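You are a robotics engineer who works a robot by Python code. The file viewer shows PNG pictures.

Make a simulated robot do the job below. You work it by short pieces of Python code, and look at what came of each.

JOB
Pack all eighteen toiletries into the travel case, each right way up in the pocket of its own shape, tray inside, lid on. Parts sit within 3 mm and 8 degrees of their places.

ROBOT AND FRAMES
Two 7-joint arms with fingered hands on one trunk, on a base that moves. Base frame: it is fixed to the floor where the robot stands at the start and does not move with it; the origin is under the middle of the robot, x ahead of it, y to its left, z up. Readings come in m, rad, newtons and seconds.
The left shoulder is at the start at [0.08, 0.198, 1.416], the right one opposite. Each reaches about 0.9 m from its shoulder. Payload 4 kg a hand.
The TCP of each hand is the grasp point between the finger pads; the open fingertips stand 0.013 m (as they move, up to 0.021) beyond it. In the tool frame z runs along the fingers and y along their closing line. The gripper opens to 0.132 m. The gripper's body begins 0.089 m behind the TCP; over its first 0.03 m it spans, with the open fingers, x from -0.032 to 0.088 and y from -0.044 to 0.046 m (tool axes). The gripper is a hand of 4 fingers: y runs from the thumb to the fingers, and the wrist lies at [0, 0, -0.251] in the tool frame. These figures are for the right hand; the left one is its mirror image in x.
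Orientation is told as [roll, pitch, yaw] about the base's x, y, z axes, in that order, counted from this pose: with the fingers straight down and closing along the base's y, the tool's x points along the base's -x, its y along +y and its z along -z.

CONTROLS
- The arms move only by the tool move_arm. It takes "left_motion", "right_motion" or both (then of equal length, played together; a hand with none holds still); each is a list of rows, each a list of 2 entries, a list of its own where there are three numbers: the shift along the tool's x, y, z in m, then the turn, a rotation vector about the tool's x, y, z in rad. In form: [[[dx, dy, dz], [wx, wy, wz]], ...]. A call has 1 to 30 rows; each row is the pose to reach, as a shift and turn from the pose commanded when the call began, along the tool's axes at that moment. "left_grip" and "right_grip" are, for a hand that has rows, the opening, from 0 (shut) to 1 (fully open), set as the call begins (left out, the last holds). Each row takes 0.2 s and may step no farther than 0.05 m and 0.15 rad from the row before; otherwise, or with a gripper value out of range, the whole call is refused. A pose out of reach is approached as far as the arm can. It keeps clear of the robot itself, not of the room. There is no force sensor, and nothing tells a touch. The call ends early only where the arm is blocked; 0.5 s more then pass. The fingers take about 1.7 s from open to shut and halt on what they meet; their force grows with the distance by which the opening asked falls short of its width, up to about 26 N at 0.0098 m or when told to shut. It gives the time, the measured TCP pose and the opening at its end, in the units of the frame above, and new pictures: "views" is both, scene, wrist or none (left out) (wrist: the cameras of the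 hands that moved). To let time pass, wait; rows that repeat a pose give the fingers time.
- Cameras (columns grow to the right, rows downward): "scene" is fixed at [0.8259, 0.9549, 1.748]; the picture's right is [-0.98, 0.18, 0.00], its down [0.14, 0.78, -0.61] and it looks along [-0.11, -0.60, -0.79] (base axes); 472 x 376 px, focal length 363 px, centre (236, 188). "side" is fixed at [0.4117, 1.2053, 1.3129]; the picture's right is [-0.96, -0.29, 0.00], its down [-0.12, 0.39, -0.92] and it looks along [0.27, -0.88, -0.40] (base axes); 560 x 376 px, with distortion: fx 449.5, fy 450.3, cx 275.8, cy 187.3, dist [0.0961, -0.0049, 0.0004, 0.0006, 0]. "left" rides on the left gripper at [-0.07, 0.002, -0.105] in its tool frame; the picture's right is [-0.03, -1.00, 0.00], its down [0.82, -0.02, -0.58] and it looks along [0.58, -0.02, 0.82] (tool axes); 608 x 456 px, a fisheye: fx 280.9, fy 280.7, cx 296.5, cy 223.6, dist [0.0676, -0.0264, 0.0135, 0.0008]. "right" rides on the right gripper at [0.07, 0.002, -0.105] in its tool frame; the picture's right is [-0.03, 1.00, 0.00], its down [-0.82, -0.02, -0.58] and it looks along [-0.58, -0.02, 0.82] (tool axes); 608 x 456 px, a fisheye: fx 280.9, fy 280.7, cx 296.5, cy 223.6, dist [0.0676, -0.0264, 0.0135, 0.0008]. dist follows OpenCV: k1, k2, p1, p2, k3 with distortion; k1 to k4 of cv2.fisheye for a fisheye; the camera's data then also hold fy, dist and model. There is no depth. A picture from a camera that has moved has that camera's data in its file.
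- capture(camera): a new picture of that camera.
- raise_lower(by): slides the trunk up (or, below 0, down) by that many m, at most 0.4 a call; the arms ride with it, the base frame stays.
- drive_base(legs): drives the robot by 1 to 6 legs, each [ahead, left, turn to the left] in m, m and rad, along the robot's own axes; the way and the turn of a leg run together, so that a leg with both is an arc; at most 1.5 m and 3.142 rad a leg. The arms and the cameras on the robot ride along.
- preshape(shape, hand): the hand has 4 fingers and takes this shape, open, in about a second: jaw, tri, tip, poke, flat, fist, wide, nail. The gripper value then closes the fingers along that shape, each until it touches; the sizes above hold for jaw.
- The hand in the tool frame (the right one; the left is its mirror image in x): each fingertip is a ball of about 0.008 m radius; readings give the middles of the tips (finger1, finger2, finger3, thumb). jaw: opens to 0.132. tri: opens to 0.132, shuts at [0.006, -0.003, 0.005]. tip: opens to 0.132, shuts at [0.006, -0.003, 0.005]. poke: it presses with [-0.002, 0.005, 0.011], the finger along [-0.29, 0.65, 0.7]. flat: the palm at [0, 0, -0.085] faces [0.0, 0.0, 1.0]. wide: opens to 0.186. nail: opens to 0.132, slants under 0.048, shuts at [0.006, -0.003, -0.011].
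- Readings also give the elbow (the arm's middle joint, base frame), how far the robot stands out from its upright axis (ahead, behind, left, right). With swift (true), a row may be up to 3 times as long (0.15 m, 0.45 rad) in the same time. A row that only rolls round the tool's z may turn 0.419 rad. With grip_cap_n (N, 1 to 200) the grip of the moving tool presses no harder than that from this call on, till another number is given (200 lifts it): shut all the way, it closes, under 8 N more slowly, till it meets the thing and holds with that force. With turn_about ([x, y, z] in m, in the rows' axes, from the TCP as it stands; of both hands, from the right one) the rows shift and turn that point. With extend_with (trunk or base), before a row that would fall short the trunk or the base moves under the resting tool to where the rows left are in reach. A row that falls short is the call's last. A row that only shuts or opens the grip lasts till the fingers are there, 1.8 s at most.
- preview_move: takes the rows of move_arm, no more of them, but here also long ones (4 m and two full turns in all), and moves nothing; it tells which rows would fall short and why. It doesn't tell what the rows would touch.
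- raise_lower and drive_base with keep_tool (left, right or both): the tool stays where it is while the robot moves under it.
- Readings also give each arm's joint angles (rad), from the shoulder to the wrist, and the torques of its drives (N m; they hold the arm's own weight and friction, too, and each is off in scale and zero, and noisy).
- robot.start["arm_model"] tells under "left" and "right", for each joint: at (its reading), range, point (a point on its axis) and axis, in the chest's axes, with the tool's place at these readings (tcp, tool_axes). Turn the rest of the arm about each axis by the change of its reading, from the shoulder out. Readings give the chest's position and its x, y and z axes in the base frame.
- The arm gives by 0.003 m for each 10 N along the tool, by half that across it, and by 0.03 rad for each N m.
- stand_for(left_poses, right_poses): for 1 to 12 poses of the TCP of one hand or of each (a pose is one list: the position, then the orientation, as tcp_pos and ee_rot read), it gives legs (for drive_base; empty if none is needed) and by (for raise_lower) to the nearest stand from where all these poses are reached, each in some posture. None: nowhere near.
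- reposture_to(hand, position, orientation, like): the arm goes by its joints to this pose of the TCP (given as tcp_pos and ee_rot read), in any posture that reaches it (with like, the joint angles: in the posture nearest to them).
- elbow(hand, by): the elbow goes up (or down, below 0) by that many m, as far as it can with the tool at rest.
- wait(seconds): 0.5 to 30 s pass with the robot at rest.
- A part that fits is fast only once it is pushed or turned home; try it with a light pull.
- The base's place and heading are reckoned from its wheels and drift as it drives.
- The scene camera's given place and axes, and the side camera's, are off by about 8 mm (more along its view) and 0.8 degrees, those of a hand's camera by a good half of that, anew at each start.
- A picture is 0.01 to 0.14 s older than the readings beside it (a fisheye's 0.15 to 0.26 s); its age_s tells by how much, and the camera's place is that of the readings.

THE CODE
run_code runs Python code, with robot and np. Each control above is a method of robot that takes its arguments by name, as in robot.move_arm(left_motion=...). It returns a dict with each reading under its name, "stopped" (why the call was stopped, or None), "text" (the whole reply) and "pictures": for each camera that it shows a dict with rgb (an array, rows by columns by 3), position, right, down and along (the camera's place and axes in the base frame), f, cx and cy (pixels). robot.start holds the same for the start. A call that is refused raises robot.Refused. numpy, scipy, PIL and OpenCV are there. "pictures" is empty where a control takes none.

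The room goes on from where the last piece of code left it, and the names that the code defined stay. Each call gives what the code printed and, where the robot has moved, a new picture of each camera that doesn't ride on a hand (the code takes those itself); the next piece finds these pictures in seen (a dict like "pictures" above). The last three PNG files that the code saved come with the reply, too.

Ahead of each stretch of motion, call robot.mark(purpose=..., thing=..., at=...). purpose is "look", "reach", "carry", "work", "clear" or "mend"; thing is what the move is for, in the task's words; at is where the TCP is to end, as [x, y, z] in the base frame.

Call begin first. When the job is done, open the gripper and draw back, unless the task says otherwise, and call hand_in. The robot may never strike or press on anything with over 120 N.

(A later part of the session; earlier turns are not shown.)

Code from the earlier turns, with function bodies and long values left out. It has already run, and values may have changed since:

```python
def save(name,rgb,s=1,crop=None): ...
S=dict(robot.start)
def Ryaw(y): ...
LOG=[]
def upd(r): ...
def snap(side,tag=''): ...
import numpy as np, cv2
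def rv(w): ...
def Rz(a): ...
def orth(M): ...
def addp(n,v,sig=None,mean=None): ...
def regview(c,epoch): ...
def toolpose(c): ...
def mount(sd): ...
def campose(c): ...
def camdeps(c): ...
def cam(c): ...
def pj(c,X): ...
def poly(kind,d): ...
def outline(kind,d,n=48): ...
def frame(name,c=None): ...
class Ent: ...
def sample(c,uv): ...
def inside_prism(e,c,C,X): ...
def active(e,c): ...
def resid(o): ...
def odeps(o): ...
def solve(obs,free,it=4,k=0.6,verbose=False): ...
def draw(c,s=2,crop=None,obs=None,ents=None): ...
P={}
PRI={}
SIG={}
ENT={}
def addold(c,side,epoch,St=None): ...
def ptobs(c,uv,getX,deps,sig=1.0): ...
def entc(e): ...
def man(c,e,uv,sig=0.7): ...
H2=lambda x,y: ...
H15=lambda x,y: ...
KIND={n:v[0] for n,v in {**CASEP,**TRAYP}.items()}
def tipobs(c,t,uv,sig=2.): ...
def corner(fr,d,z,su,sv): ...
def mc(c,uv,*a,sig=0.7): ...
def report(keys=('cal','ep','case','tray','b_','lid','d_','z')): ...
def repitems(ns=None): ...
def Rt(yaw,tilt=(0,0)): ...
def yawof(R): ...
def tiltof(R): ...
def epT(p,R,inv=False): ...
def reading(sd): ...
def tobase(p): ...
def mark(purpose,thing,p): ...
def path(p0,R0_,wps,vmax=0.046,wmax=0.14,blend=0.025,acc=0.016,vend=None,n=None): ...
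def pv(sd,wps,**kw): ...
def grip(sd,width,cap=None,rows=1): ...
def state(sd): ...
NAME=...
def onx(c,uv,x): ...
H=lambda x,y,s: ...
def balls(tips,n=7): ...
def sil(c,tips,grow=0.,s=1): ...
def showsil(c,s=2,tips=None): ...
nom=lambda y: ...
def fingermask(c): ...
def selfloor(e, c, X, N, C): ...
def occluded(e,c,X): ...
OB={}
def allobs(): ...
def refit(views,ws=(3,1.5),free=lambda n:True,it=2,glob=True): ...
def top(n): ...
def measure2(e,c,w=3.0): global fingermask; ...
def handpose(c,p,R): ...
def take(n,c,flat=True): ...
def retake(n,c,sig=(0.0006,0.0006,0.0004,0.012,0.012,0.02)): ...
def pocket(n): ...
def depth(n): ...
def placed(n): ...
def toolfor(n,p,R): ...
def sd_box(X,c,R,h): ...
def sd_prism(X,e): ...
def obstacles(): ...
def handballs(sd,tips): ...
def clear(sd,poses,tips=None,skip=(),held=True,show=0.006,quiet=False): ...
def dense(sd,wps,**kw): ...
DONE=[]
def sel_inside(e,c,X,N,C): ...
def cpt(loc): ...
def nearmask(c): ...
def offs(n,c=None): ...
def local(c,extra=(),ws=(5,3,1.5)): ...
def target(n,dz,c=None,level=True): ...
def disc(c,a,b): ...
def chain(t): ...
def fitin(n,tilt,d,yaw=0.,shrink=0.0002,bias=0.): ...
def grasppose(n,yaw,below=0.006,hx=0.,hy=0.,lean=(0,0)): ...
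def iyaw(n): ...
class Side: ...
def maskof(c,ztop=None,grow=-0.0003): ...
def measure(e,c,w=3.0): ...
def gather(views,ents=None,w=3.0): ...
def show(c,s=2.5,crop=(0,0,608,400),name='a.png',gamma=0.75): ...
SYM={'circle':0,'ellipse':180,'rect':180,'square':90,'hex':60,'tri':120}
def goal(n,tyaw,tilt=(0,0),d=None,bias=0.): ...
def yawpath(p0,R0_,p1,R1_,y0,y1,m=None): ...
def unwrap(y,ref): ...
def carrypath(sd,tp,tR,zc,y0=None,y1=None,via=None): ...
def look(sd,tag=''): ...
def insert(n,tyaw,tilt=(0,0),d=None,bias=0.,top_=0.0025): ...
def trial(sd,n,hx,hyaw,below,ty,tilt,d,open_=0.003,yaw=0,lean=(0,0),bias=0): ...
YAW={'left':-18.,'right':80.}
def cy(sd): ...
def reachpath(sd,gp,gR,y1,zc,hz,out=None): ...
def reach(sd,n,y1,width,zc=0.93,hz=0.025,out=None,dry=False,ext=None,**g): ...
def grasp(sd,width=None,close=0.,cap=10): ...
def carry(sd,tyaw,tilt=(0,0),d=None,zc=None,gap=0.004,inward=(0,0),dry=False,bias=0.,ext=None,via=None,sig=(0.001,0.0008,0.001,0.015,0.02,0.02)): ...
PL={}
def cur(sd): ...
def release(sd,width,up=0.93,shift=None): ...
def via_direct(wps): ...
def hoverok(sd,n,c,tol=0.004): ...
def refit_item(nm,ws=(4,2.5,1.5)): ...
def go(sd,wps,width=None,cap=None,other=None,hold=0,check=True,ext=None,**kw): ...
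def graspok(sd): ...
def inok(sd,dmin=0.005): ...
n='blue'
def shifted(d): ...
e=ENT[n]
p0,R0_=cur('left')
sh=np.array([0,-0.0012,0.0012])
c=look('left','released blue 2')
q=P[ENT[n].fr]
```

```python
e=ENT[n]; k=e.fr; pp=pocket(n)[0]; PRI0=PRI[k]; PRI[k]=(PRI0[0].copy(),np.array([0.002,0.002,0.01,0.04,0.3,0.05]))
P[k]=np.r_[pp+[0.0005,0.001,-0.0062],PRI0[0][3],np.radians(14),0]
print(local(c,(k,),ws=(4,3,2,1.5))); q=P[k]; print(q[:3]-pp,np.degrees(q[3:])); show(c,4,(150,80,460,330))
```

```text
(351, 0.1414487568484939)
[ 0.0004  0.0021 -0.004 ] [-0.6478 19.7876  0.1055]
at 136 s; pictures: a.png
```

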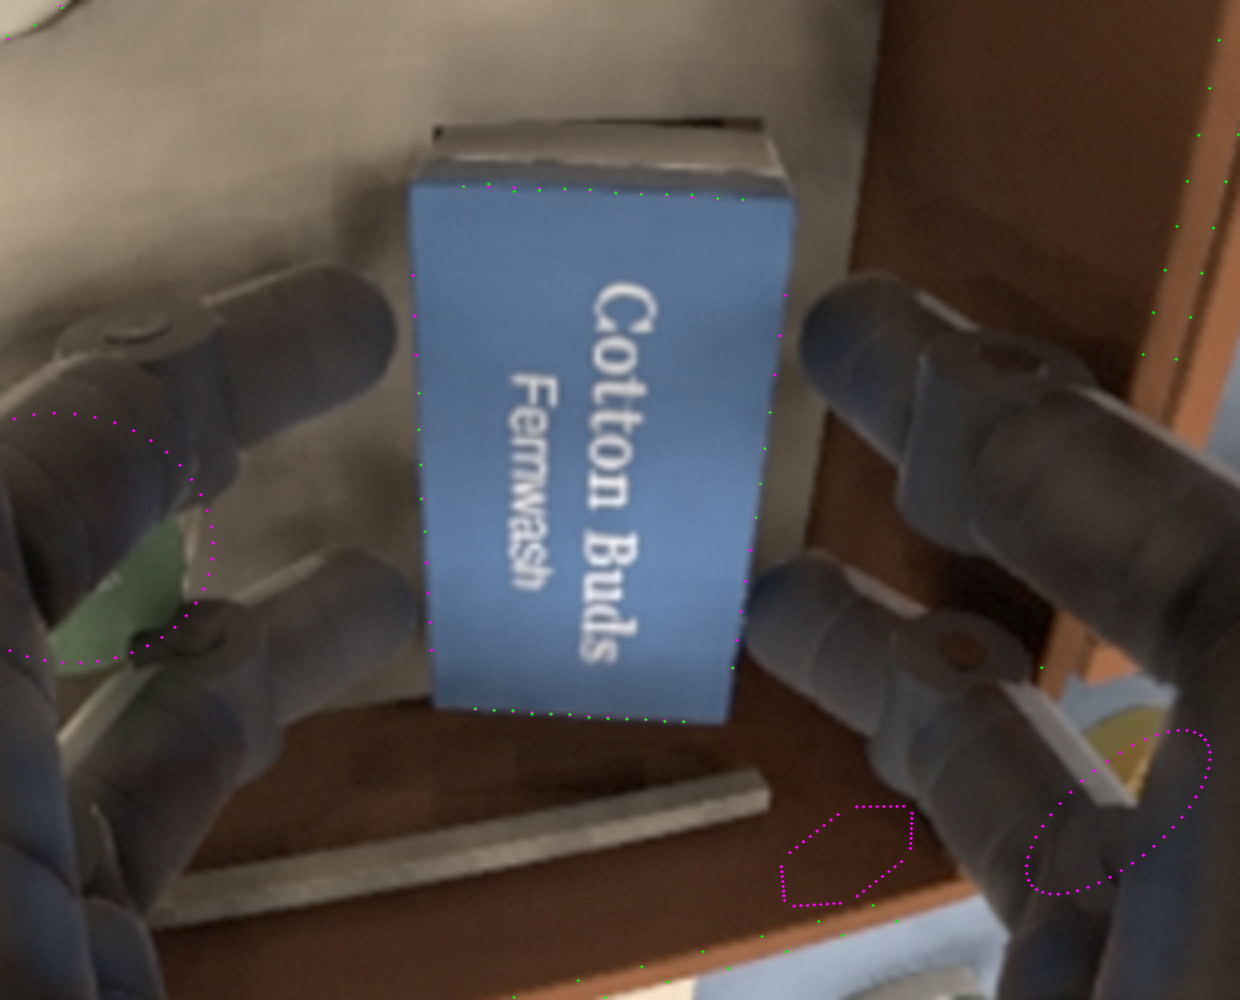

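```python
OB[c['id']]=[o for o in OB[c['id']] if o['e'].fr!=k and o['e'].name!='ground']; PRI[k]=PRI0; P[k]=PRI0[0].copy(); e.valid[0]=c['id']+1
p0,R0_=cur('left'); up=p0+[0,-0.004,0.058]; wps=[(p0+[0,0,0.010],R0_),(p0+[0,-0.004,0.025],R0_),(up,Rt(-176,(12,0)))]
clear('left',dense('left',wps,acc=0.008,blend=0.005),held=False,skip=(n,))
mark('clear',NAME[n],up); go('left',wps,acc=0.008,blend=0.005,hold=1); YAW['left']=-176
c=look('left','above blue'); print(local(c,(k,ENT['ground'].fr,ENT['soap'].fr))); state('left')
def seats(ns=None):
    for m in ns or DONE:
        q=P[ENT[m].fr]; pp,pR=pocket(m); s=SYM[KIND[m]] or 1e-9; y=(np.degrees(q[3]-np.arctan2(pR[1,0],pR[0,0]))+s/2)%s-s/2
        print('%-7s'%m,((q[:3]-pp)*1000).round(1),'yaw %.1f'%y,'tilt',np.degrees(q[4:]).round(1),'sd z',(SIG.get(ENT[m].fr,np.full(6,9.))[2]*1000).round(1))
seats(); show(c)
```

```text
clearance mm {'wall_v+': 1.4, 'ground': 4.4}
(1082, 0.15278822559950786)
left t 137.2 p [ 0.7129 -0.0489  0.9245] yaw -175.82 tilt [12.48 -0.08] w 0.0444 q [-0.56, -0.529, 1.529, 0.611, 0.648, -2.224, 0.152]
   tips [[-0.0183, 0.0307, 0.0056], [0.0182, 0.031, 0.0059], [0.0181, -0.0311, 0.0065], [-0.0188, -0.0311, 0.0056]]
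ground  [  0.6   0.1 -11.8] yaw 0.0 tilt [ 0.6 -0. ] sd z 0.0
teal    [ -0.9  -0.4 -11.1] yaw 0.4 tilt [-1.1  0.4] sd z 0.1
brown   [  0.1  -0.1 -11.3] yaw 0.0 tilt [0.4 0.6] sd z 0.2
gray    [  0.2   0.9 -10.9] yaw -0.1 tilt [0.5 0.2] sd z 0.2
white   [  0.6  -0.6 -11.4] yaw -0.0 tilt [-0.2  0.1] sd z 0.2
phex    [  1.4   0.3 -11.4] yaw 0.3 tilt [ 0.2 -0.4] sd z 0.2
red     [ -0.2   0.2 -11. ] yaw 0.2 tilt [-0.1 -0. ] sd z 1.2
soap    [ -0.3   0.1 -11.4] yaw -0.4 tilt [0.6 0.2] sd z 0.7
blue    [  1.1  -0.1 -15.7] yaw 0.4 tilt [3.3 2.1] sd z 1.0
at 137 s; pictures: scene, side, a.png
```

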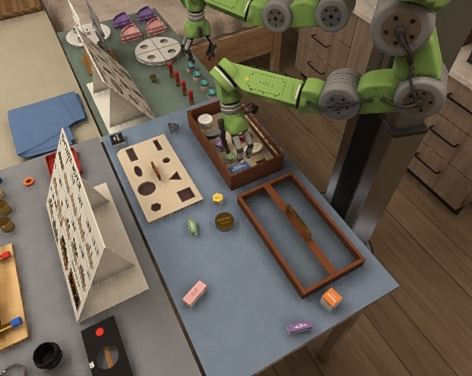

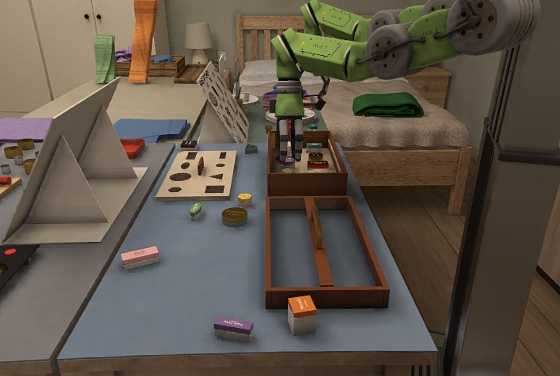

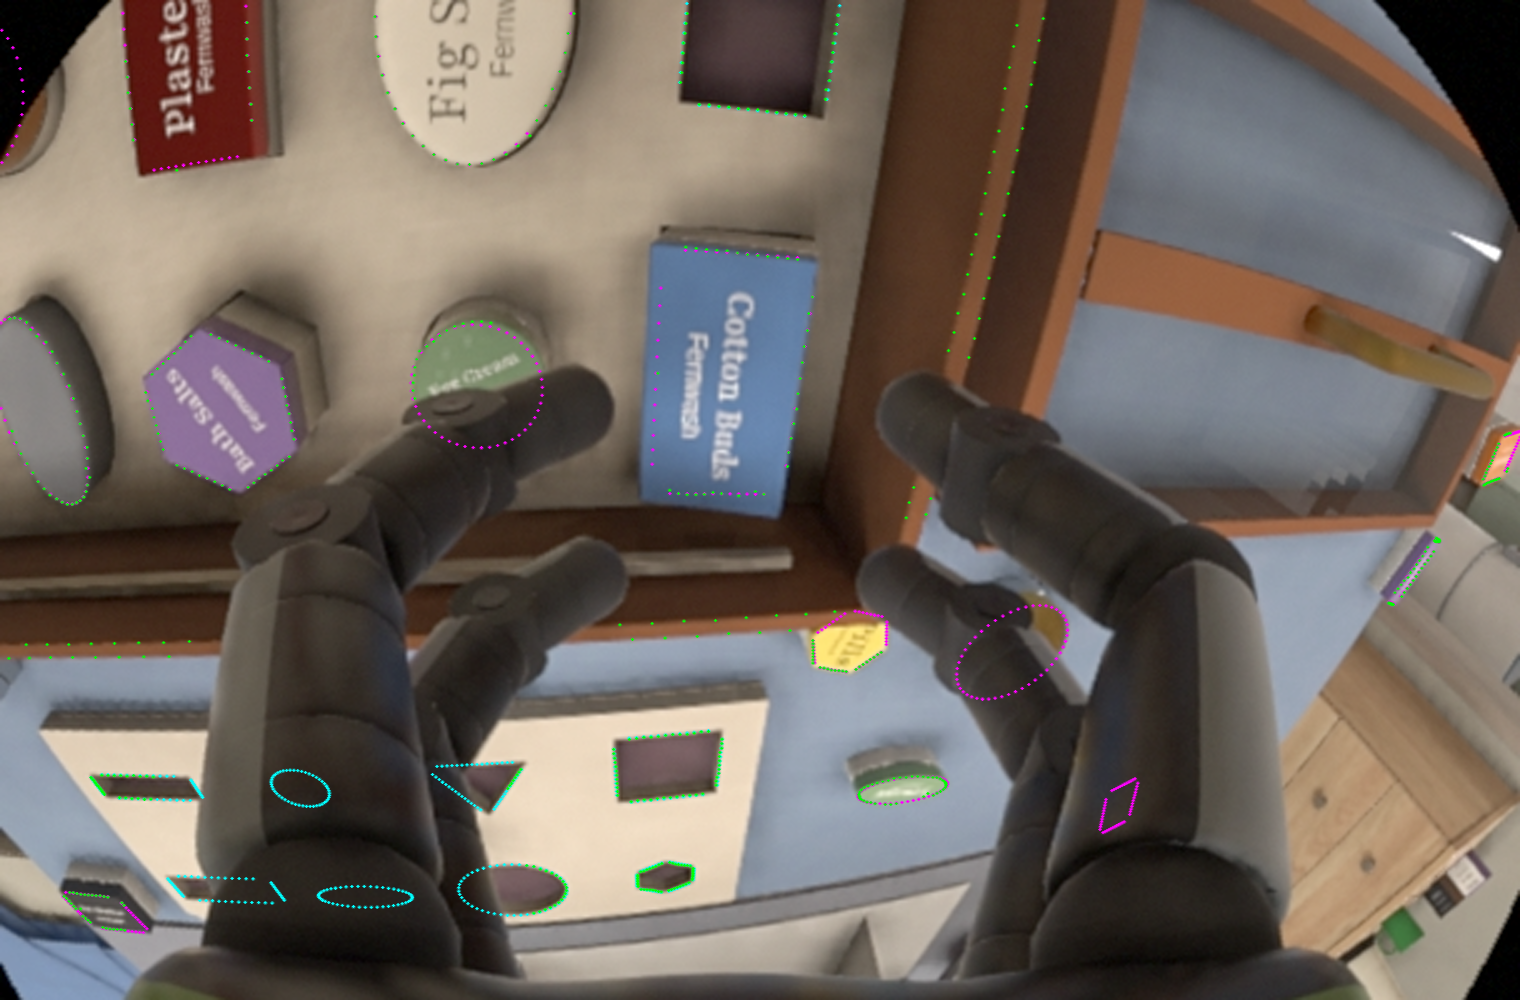

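```python
PRI[k]=(PRI0[0].copy(),np.array([0.002,0.002,0.01,0.04,0.3,0.05]))
P[k]=np.r_[pp+[0.0005,0.0015,-0.0056],PRI0[0][3],np.radians(16),0]
print(local(c,(k,),ws=(4,3,2,1.5))); q=P[k]; print(q[:3]-pp,np.degrees(q[3:]),SIG[k])
p_,R_=frame(k); print((np.c_[poly('rect',P['di_blue']),np.zeros(4)]@R_.T+p_-pp)@pocket(n)[1]*1000, P['dp_blue'])
crop=(240,70,360,220)
raw=cv2.resize((255*np.clip(c['rgb'][crop[1]:crop[3],crop[0]:crop[2]]/190.,0,1)**.7).astype(np.uint8),None,fx=7,fy=7,interpolation=cv2.INTER_CUBIC)
im=show(c,7,crop,None)
for X,col in ((np.c_[outline('rect',P['di_blue'],120)[0],np.zeros(120)]@R_.T+p_,(255,120,0)),(np.c_[outline('rect',P['dp_blue'],120)[0],np.zeros(120)]@pocket(n)[1].T+pp,(0,255,255))):
    for q_ in pj(c,X): cv2.circle(im,(int((q_[0]-crop[0]+.5)*7),int((q_[1]-crop[1]+.5)*7)),1,col,-1)
save('a.png',np.hstack([raw,im]))
```

```text
(611, 0.14788040775454198)
[ 0.0001  0.0017 -0.0043] [-0.3301 15.644   0.2232] [0.0004 0.0005 0.0006 0.0042 0.0213 0.0096]
[[ 35.479   20.6839   0.731 ]
 [-35.3688  20.3098   1.1137]
 [-35.2271 -17.2857  -9.4132]
 [ 35.6207 -16.9116  -9.7958]] [0.0369 0.0209]
at 137 s; pictures: a.png
```

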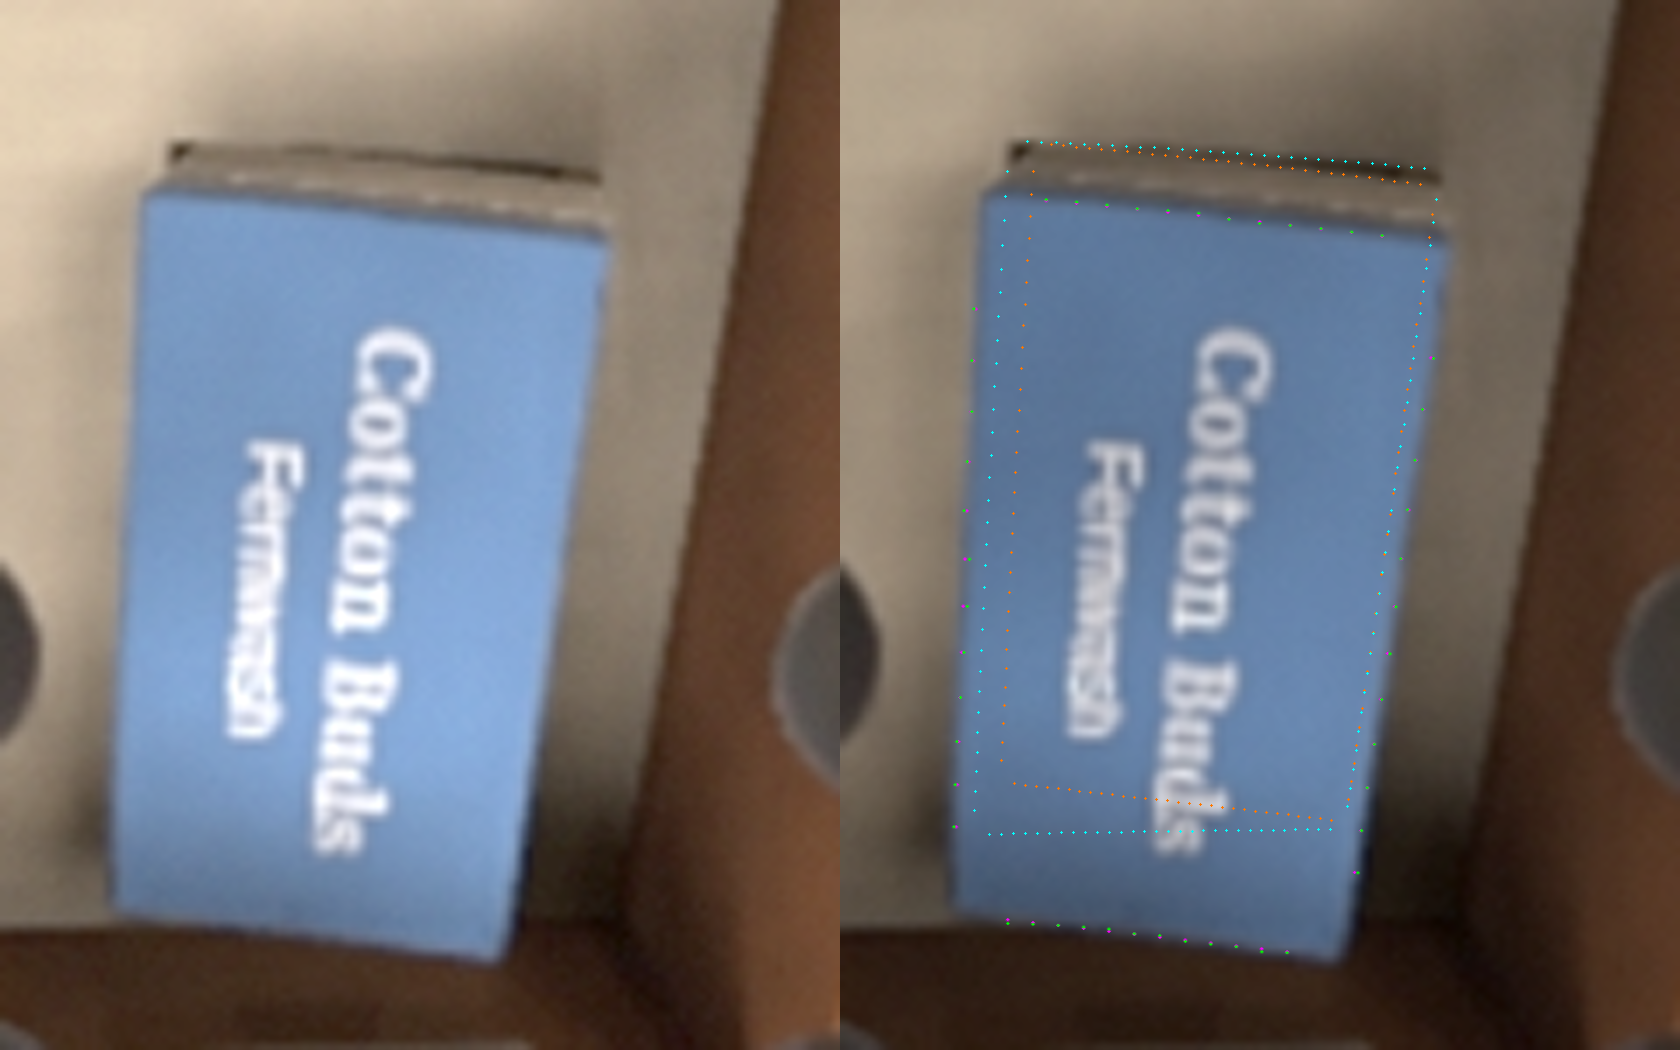

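```python
pp,pR=pocket(n); HR=Rt(-180.7,(8,0)); tipo=np.array([0,-0.008,0.005])
print((HR@tipo))
def at_tip(v,z): return (pp+pR@np.array([0,v,z])/1000-HR@tipo,HR)
wA,wB,wC=at_tip(7,46),at_tip(7,34),at_tip(4.5,31.5)
clear('left',[wA,wB,wC,at_tip(7,28.5)],nom(0.008),held=False,show=0.008)
clear('left',dense('left',[wA]),nom(0.025),held=False,show=0.008)
mark('mend',NAME[n],wC[0])
go('left',[wA],width=0.0,cap=10,acc=0.006,vmax=0.012); YAW['left']=-180
c=look('left','over blue closed'); local(c,(k,)); state('left'); print(wA[0]); q=P[k]; print(q[:3]-pp,np.degrees(q[3:])); show(c)
```

```text
[ 0.0001  0.0086 -0.0038]
clearance mm {'blue': -7.1, 'wall_v+': 4.2}
clearance mm {'wall_v+': 0.6}
left t 138.4 p [ 0.7133 -0.0374  0.8915] yaw 179.62 tilt [7.85 0.16] w 0.0127 q [-0.499, -0.602, 1.443, 0.731, 0.602, -2.061, -0.072]
   tips [[-0.0178, 0.0142, 0.0062], [0.0183, 0.0137, 0.006], [0.0183, -0.0147, 0.0047], [-0.0188, -0.0143, 0.005]]
[ 0.7132 -0.0376  0.8909]
[ 0.0005  0.0018 -0.0048] [-0.4558 15.6998 -0.0641]
at 139 s; pictures: scene, side, a.png
```

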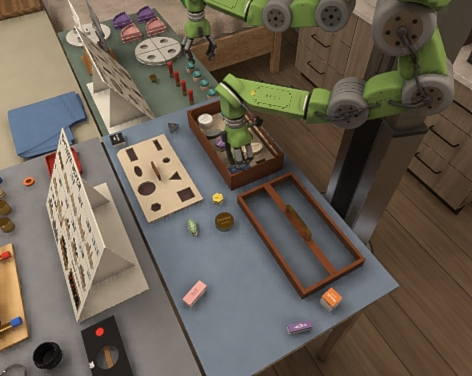

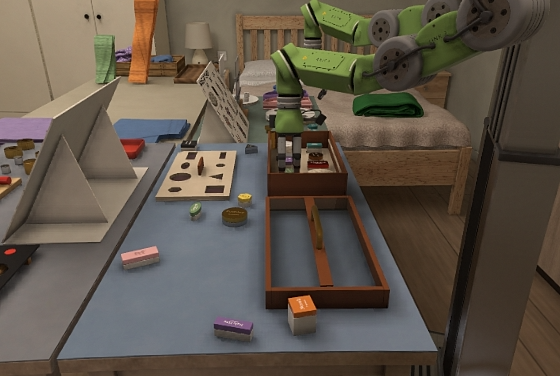

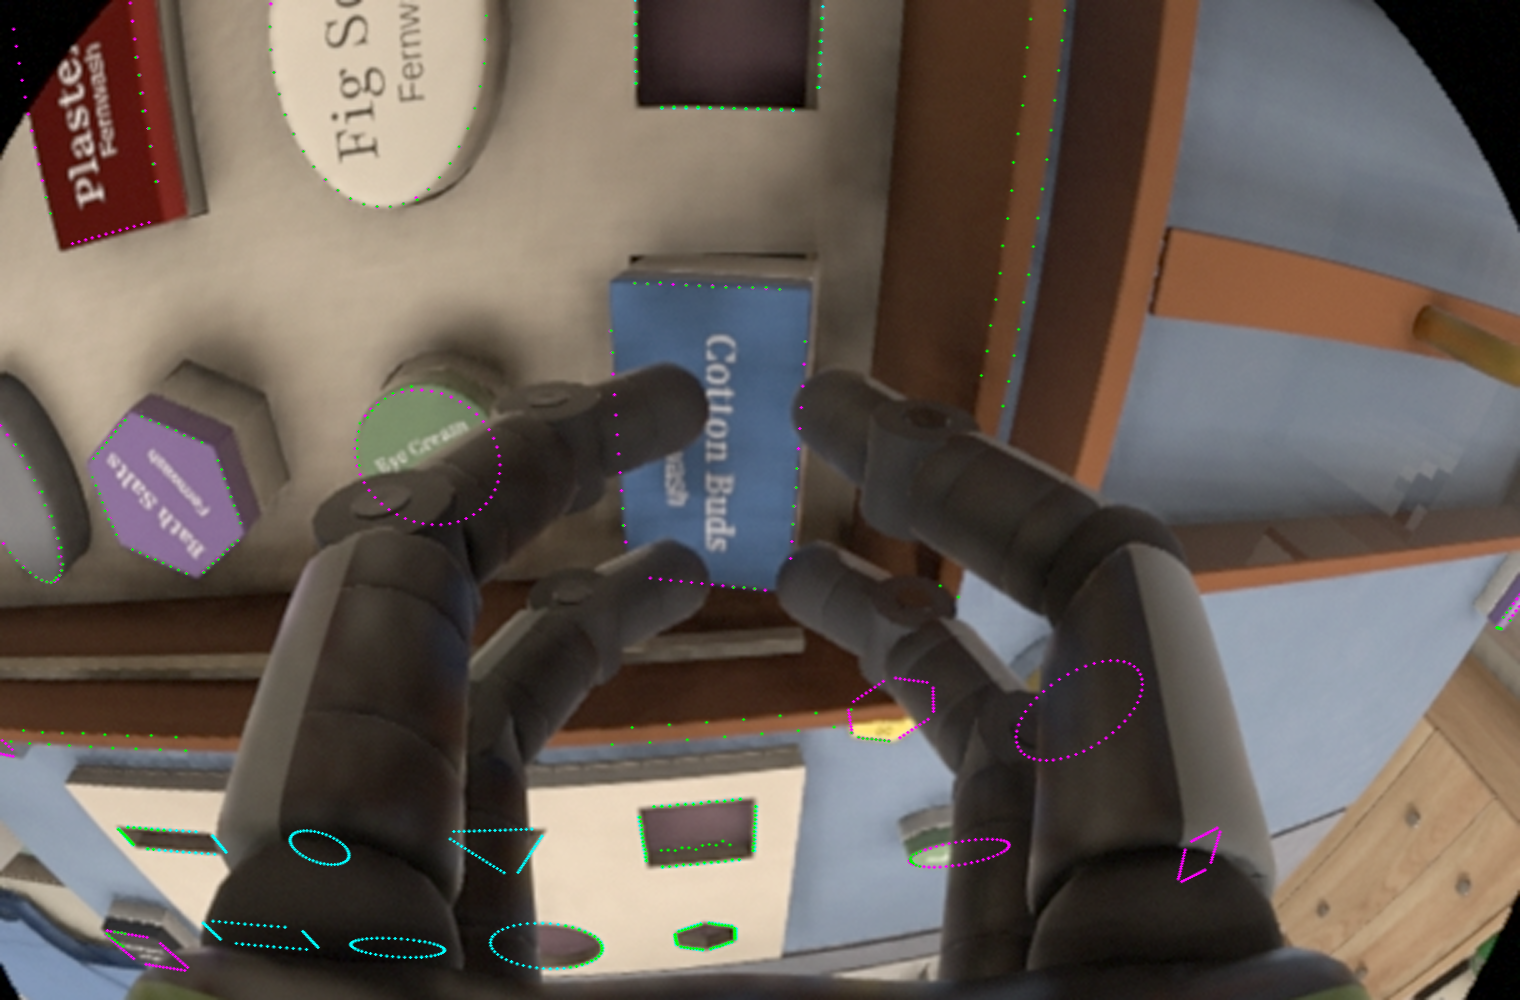

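```python
go('left',[wB,wC],width=0.0,blend=0.001,acc=0.001,vmax=0.003,hold=1)
def pressed(tag):
    global k
    c=look('left',tag); e=ENT[n]; e.valid=[e.valid[0],c['id']]; ENT['old%d_%s'%(c['id'],n)]=e; k2='s_%s%d'%(n,c['id']); addp(k2,P[e.fr],[0.002,0.002,0.01,0.04,0.3,0.05],PRI0[0]); k=k2
    ENT[n]=Ent(n,e.kind,e.dim,k2,z=e.z,mode='top',valid=[c['id'],10**9]); local(c,(k2,)); state('left'); q=P[k2]; print(q[:3]-pp,np.degrees(q[3:])); return c
c=pressed('press blue'); print(wC[0]); show(c)
```

```text
left t 140.3 p [ 0.7139 -0.0393  0.8761] yaw 179.10 tilt [8.   0.11] w 0.0005 q [-0.504, -0.567, 1.393, 0.716, 0.578, -2.016, -0.098]
   tips [[-0.017, 0.0053, 0.0046], [0.0175, 0.0053, 0.0064], [0.0181, -0.0055, 0.0061], [-0.0193, -0.0061, 0.0043]]
[ 0.0003  0.     -0.0093] [-0.0427  5.6339  0.3375]
[ 0.7131 -0.0401  0.8764]
at 140 s; pictures: scene, side, a.png
```

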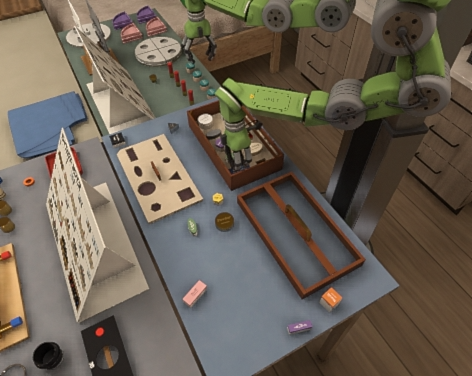

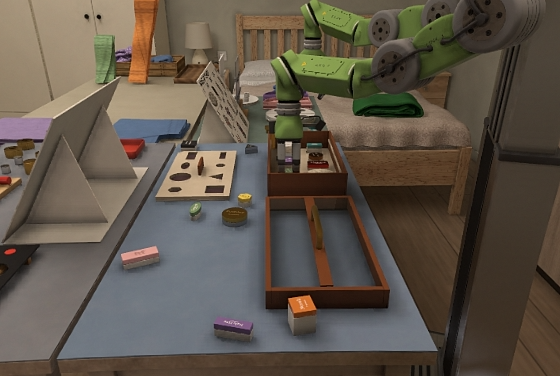

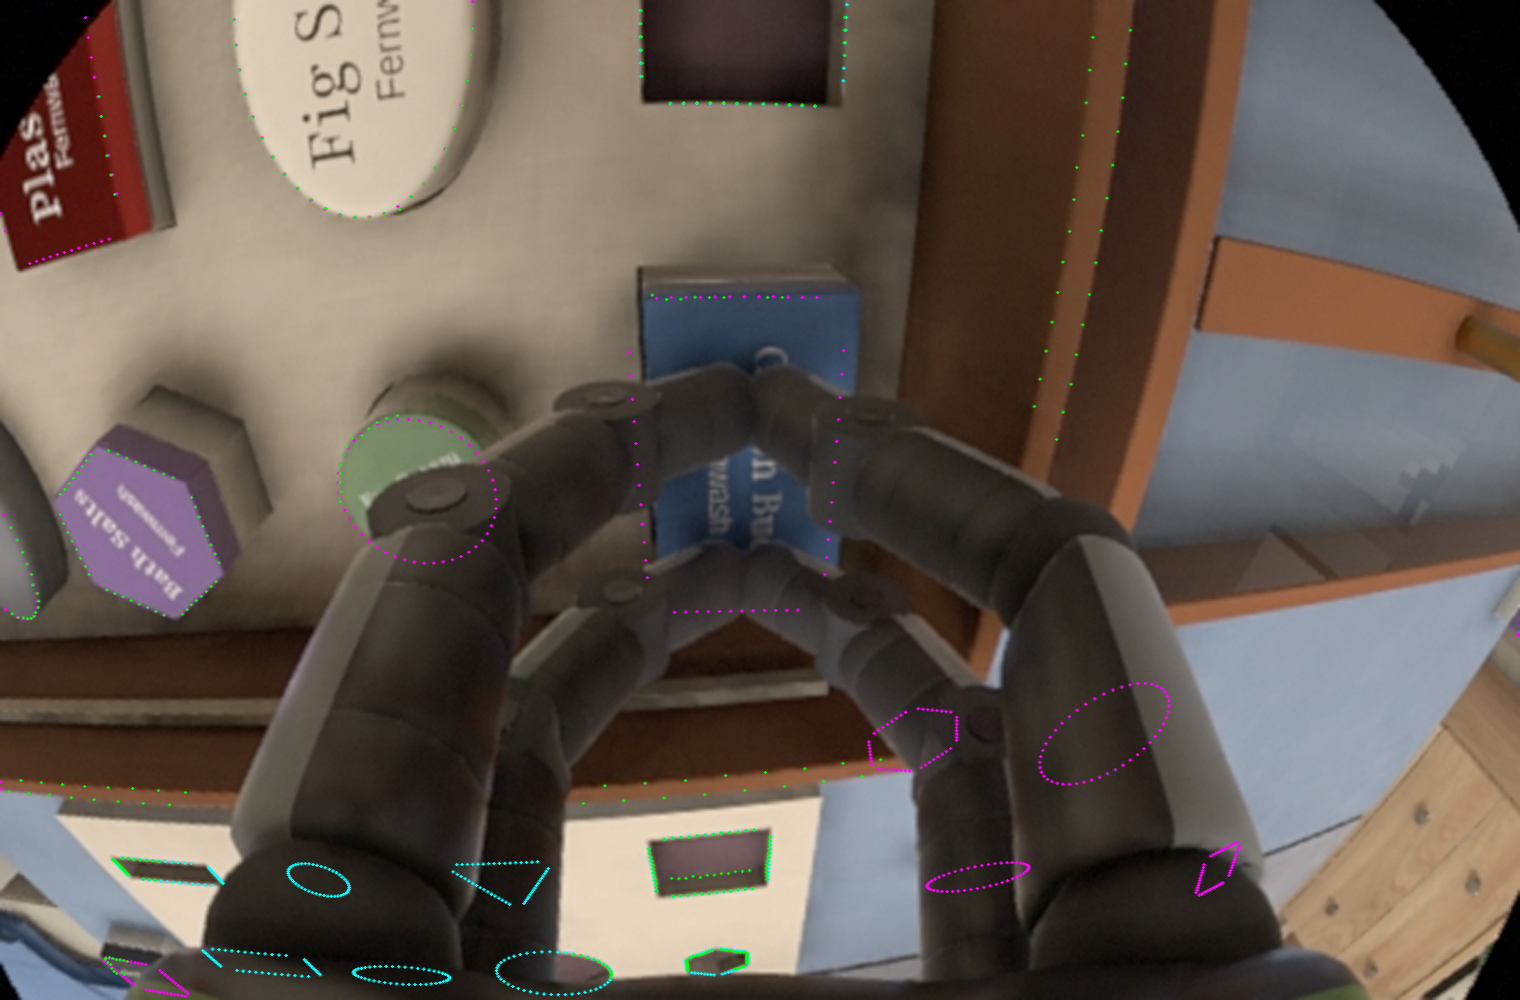

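```python
PRI[k]=PRI0; P[k]=PRI0[0].copy()+[0,0.0005,0,0,0,0]; local(c,(k,)); seats(['blue']); show(c)
n='orange'; y=iyaw(n)-90; p0,R0_=cur('left')
out=[(p0+[0,-0.002,0.05],R0_),(np.array([0.80,0.10,0.935]),Rt(-145)),(np.array([0.80,0.30,0.935]),Rt(-105))]
YAW['left']=-180
def reachpath(sd,gp,gR,y1,zc,hz,out=None):
    p0,R0_=cur(sd); y0=cy(sd); wps=[]
    if out:
        wps=list(out); p0,R0_=out[-1]
        for w in out: y0=unwrap(yawof(w[1]),y0)
    elif p0[2]<zc-0.003: p0=np.r_[p0[:2],zc]; wps=[(p0,R0_)]
    b=np.r_[gp[:2],max(min(zc,p0[2]),gp[2]+hz)]; wps+=yawpath(p0,R0_,b,gR,y0,y1)
    if b[2]>gp[2]+hz+1e-4: wps.append((gp+[0,0,hz],gR))
    return wps
reach('left',n,y,0.046,out=out,dry=True)
clear('left',[(p0+[0,-0.002*z/.05,z],R0_) for z in (0.005,0.01,.02,.03,.04)],nom(0.02),held=False,show=0.008)
```

```text
blue    [-0.5 -0.1 -9.4] yaw 0.4 tilt [-0.5  0.3] sd z 0.9
clearance mm {'orange': 5.3}
every row is in reach
clearance mm {'wall_v+': 0.3, 'blue': 4.7}
at 140 s; pictures: scene, side, a.png
```

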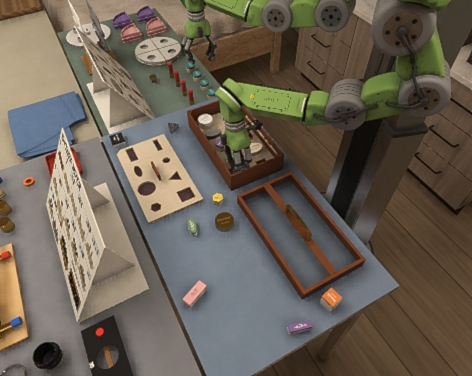

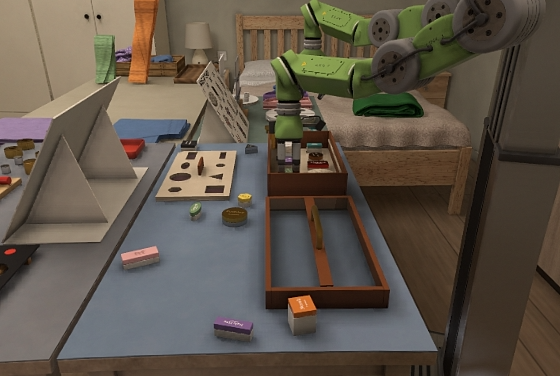

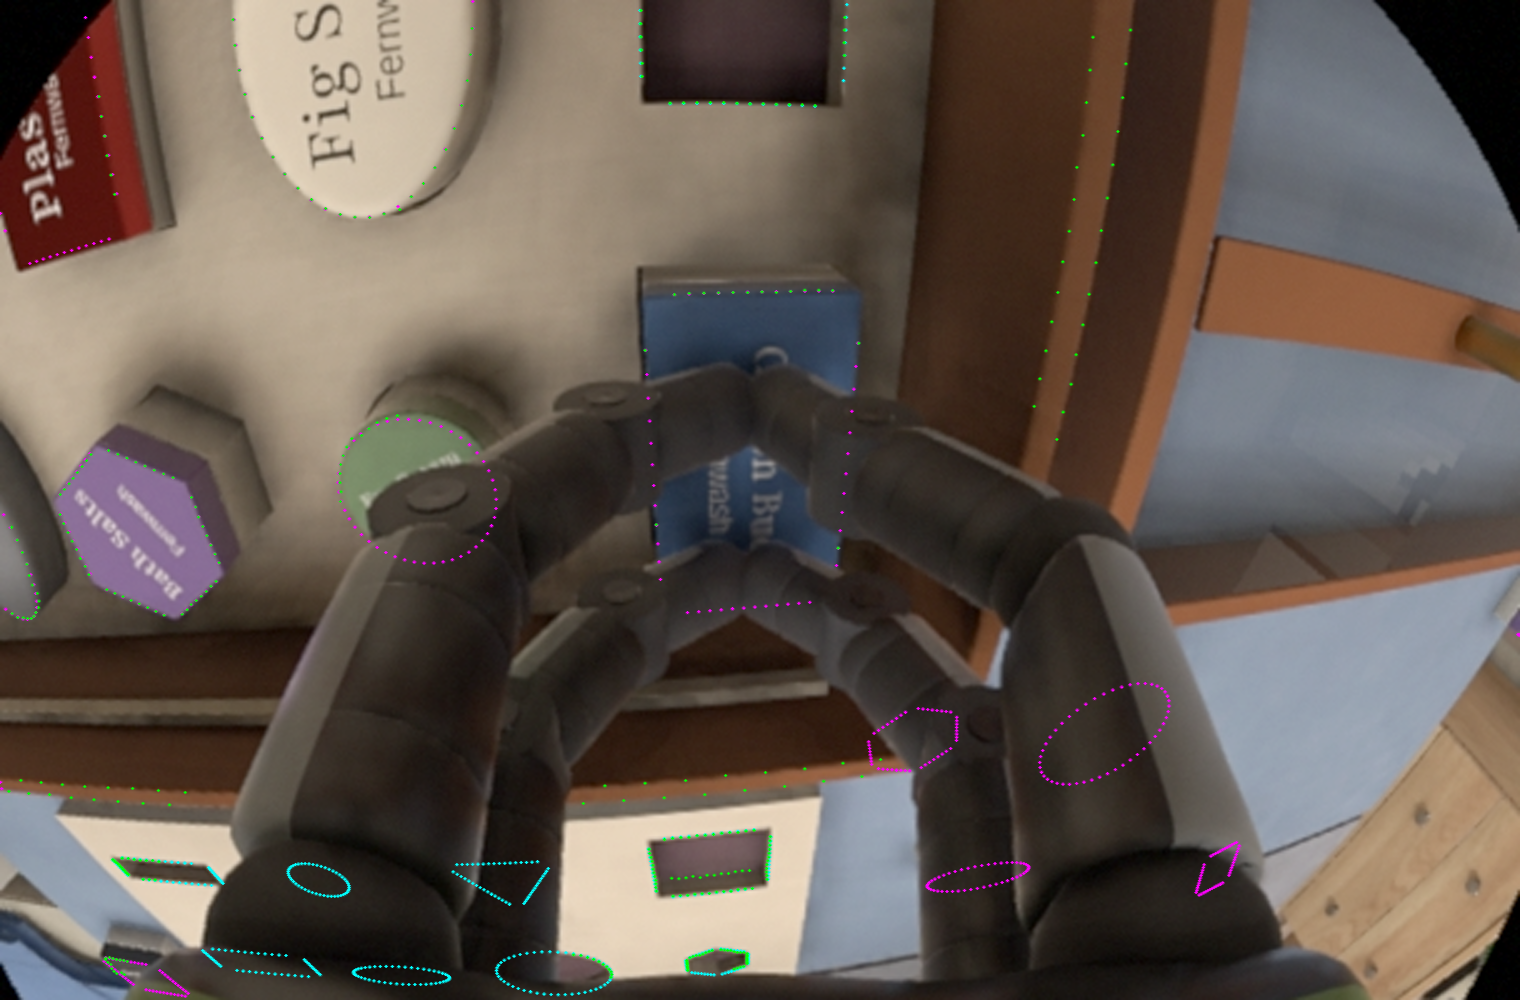

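```python
out=[(p0+[0,-0.014,0.014],R0_),(p0+[0.004,-0.016,0.062],R0_),(np.array([0.80,0.10,0.938]),Rt(-145)),(np.array([0.80,0.30,0.938]),Rt(-105))]
reach('left',n,y,0.046,out=out,dry=True)
c=reach('left',n,y,0.046,out=out); show(c); hoverok('left',n,c)
for t in (4,5,6): trial('left','orange',0.0,0,0.006,0.0235,(0,t),0.0095,open_=0.005,yaw=-90)
```

```text
clearance mm {'orange': 5.3}
every row is in reach
clearance mm {'orange': 5.3}
STOPPED: stopped in row 9 (left hand): the arm was blocked (arm near the robot's body); the commanded pose is now the measured one
Traceback (most recent call last):
  File "code68", line 4, in <module>
    c=reach('left',n,y,0.046,out=out); show(c); hoverok('left',n,c)
  File "code33", line 15, in reach
    mark('reach',NAME[n],gp); go(sd,wps,width=width,vend=0.008,hold=1,ext=ext); YAW[sd]=y1
                              ~~^^^^^^^^^^^^^^^^^^^^^^^^^^^^^^^^^^^^^^^^^^^^^^
  File "code49", line 32, in go
    raise RuntimeError('stopped: '+str(r['stopped']))
RuntimeError: stopped: stopped in row 9 (left hand): the arm was blocked (arm near the robot's body); the commanded pose is now the measured one
at 143 s; pictures: scene, side
```

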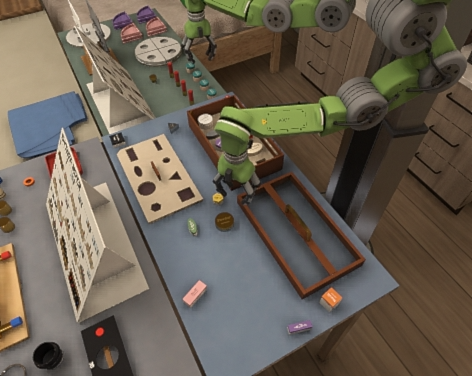

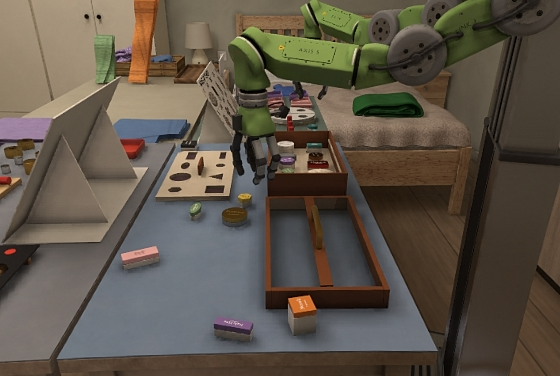

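```python
print(S['text']); state('left'); YAW['left']=-150; YAW['left']=cy('left')
p0,R0_=cur('left')
for out in ([(np.array([0.88,0.15,0.925]),Rt(-135)),(np.array([0.86,0.34,0.92]),Rt(-105))],[(np.array([0.92,0.18,0.92]),Rt(-130)),(np.array([0.86,0.38,0.91]),Rt(-100))]):
    reach('left',n,y,0.046,out=out,dry=True)
for l in LOG[-40:]: print(l['t'],l['left_joint angles'][:4],l['left_elbow'][2],end=' | ')
```

```text
t: 142.8
left_tcp_pos: [0.7234, 0.3405, 0.9382]
left_ee_rot: [-0.006, -0.006, -2.224]
left_width: 0.0447
left_shape: jaw
left_fingertips: [[-0.0177, 0.0304, 0.0054], [0.0181, 0.0304, 0.0049], [0.0182, -0.0311, 0.006], [-0.0192, -0.0309, 0.0053]]
left_joint angles: [0.038, -0.764, 1.611, 0.824, 0.702, -2.066, 0.002]
left_joint torques: [0.28, 6.54, 16.37, 7.58, -0.07, 0.08, 0.09]
left_elbow: [0.4138, 0.3285, 1.1968]
right_tcp_pos: [0.7522, -0.3098, 0.9694]
right_ee_rot: [-0.006, 0.0, 1.716]
right_width: 0.0487
right_shape: jaw
right_fingertips: [[0.0183, 0.0336, 0.005], [-0.0178, 0.0322, 0.0056], [-0.0183, -0.0316, 0.0049], [0.0182, -0.0326, 0.0043]]
right_joint angles: [0.592, -0.215, 1.344, 0.639, 2.37, 2.199, -1.506]
right_joint torques: [-0.36, 9.23, 13.72, 7.52, -0.03, 0.06, 0.01]
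right_elbow: [0.495, -0.1387, 1.1965]
left joints allow a turn about the tool's z of: [3.491, -2.967]
trunk travel left (down, up): [-0.81, 0.03]
robot x, y, heading: [0.303, 0.1286, 0.005]
stands out: [0.518, 0.275, 0.275, 0.538]
chest position: [0.3054, 0.1286, 1.4001]
chest axes: [[1.0, 0.0054, -0.0017], [-0.0054, 1.0, 0.0011], [0.0017, -0.0011, 1.0]]
stopped in row 9 (left hand): the arm was blocked (arm near the robot's body); the commanded pose is now the measured one
left t 142.8 p [0.7939 0.0948 0.9382] yaw -145.83 tilt [0.09 0.48] w 0.0447 q [0.038, -0.764, 1.611, 0.824, 0.702, -2.066, 0.002]
   tips [[-0.0177, 0.0304, 0.0054], [0.0181, 0.0304, 0.0049], [0.0182, -0.0311, 0.006], [-0.0192, -0.0309, 0.0053]]
clearance mm {'orange': 5.3}
every row is in reach
clearance mm {'orange': 5.3}
every row is in reach
52.5 [0.782, 0.721, 0.08, 0.581] 1.1898 | 55.8 [0.297, 0.072, 0.438, 1.203] 1.1123 | 60.5 [-0.735, 0.204, 0.642, 0.723] 1.16 | 61.7 [-0.742, 0.218, 0.6, 0.714] 1.1565 | 63.0 [-0.742, 0.218, 0.6, 0.714] 1.1565 | 67.5 [0.805, -0.106, 0.838, 0.944] 1.1399 | 68.7 [0.801, -0.058, 0.724, 0.963] 1.1287 | 70.1 [0.801, -0.058, 0.723, 0.963] 1.1287 | 75.6 [-0.846, 0.457, 0.66, 0.314] 1.2152 | 76.7 [-0.85, 0.433, 0.653, 0.328] 1.2069 | 78.0 [-0.85, 0.435, 0.651, 0.328] 1.2069 | 82.7 [0.127, 0.545, 0.469, 0.447] 1.2061 | 83.8 [0.127, 0.616, 0.349, 0.417] 1.2043 | 85.1 [0.126, 0.62, 0.346, 0.415] 1.2043 | 88.8 [-0.656, -0.175, 1.093, 0.665] 1.1674 | 90.5 [-0.651, -0.148, 1.045, 0.651] 1.1632 | 91.7 [-0.649, -0.15, 1.045, 0.653] 1.1632 | 96.3 [0.506, -0.026, 0.785, 0.883] 1.1407 | 97.4 [0.504, 0.003, 0.716, 0.86] 1.1357 | 98.6 [0.506, 0.002, 0.716, 0.86] 1.1357 | 102.9 [-0.846, -0.386, 1.218, 0.73] 1.1599 | 104.8 [-0.829, -0.361, 1.178, 0.716] 1.1597 | 106.0 [-0.829, -0.361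, 1.178, 0.716] 1.1597 | 110.1 [0.293, 0.201, 0.831, 0.471] 1.1798 | 111.1 [0.288, 0.237, 0.744, 0.457] 1.1761 | 112.4 [0.288, 0.236, 0.744, 0.459] 1.1758 | 116.4 [-0.768, -0.675, 1.337, 0.895] 1.1665 | 117.7 [-0.761, -0.663, 1.304, 0.892] 1.157 | 118.9 [-0.761, -0.663, 1.304, 0.894] 1.157 | 123.8 [0.618, 0.478, 0.572, 0.396] 1.2043 | 124.9 [0.616, 0.532, 0.471, 0.375] 1.1993 | 126.0 [0.616, 0.532, 0.469, 0.375] 1.1993 | 131.0 [-0.59, -0.414, 1.382, 0.508] 1.184 | 132.3 [-0.588, -0.38, 1.333, 0.494] 1.1817 | 134.0 [-0.588, -0.384, 1.337, 0.497] 1.1782 | 135.6 [-0.592, -0.38, 1.34, 0.492] 1.1804 | 137.2 [-0.56, -0.529, 1.529, 0.611] 1.1948 | 138.4 [-0.499, -0.602, 1.443, 0.731] 1.1771 | 140.3 [-0.504, -0.567, 1.393, 0.716] 1.1731 | 142.8 [0.038, -0.764, 1.611, 0.824] 1.1968 |
at 143 s; pictures: scene, side
```

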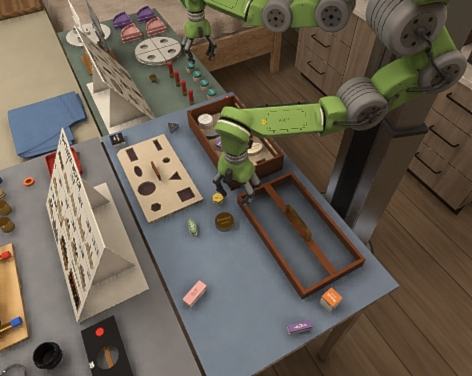

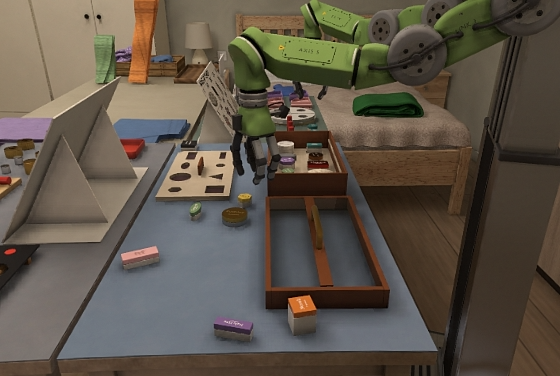

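```python
mark('mend','left arm posture',p0)
r=upd(robot.elbow(hand='left',by=-0.06)); print(S['left_joint angles'],S['left_elbow'],S['left_tcp_pos'])
out=[(np.array([0.85,0.17,0.925]),Rt(-132)),(np.array([0.82,0.35,0.92]),Rt(-103))]
c=reach('left',n,y,0.046,out=out); show(c); hoverok('left',n,c)
for t in (4,5,6): trial('left','orange',0.0,0,0.006,0.0235,(0,t),0.0095,open_=0.005,yaw=-90)
```

```text
[0.037, -0.754, 1.587, 0.857, 0.717, -2.094, 0.017] [0.4145, 0.332, 1.191] [0.7237, 0.3402, 0.9381]
clearance mm {'orange': 5.3}
(22864, 0.1292836310961733)
left t 148.0 p [0.7166 0.4546 0.8874] yaw -77.93 tilt [ 0.02 -0.1 ] w 0.0447 q [1.131, -0.562, 1.353, 0.824, 0.648, -1.967, 0.04]
   tips [[-0.0177, 0.0304, 0.0054], [0.0181, 0.0304, 0.0049], [0.0182, -0.0311, 0.006], [-0.0192, -0.0309, 0.0053]]
orange  [0.7161 0.4537] 12.1 top 0.8651 item [35.4] pocket [37.9] [-0.0438  0.1338] sd [0.1]
   top edge points 48 median 0.28
orange tilt (0, 4) lean (0, 0) hand [0. 4.] d 0.0095 yaw -91 play 0.93 held {} open {'wall_u-': 2.3}
orange tilt (0, 5) lean (0, 0) hand [0.1 5. ] d 0.0095 yaw -91 play 0.87 held {} open {'wall_u-': 3.7}
orange tilt (0, 6) lean (0, 0) hand [0.1 6. ] d 0.0095 yaw -91 play 0.81 held {} open {}
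at 148 s; pictures: scene, side, a.png
```

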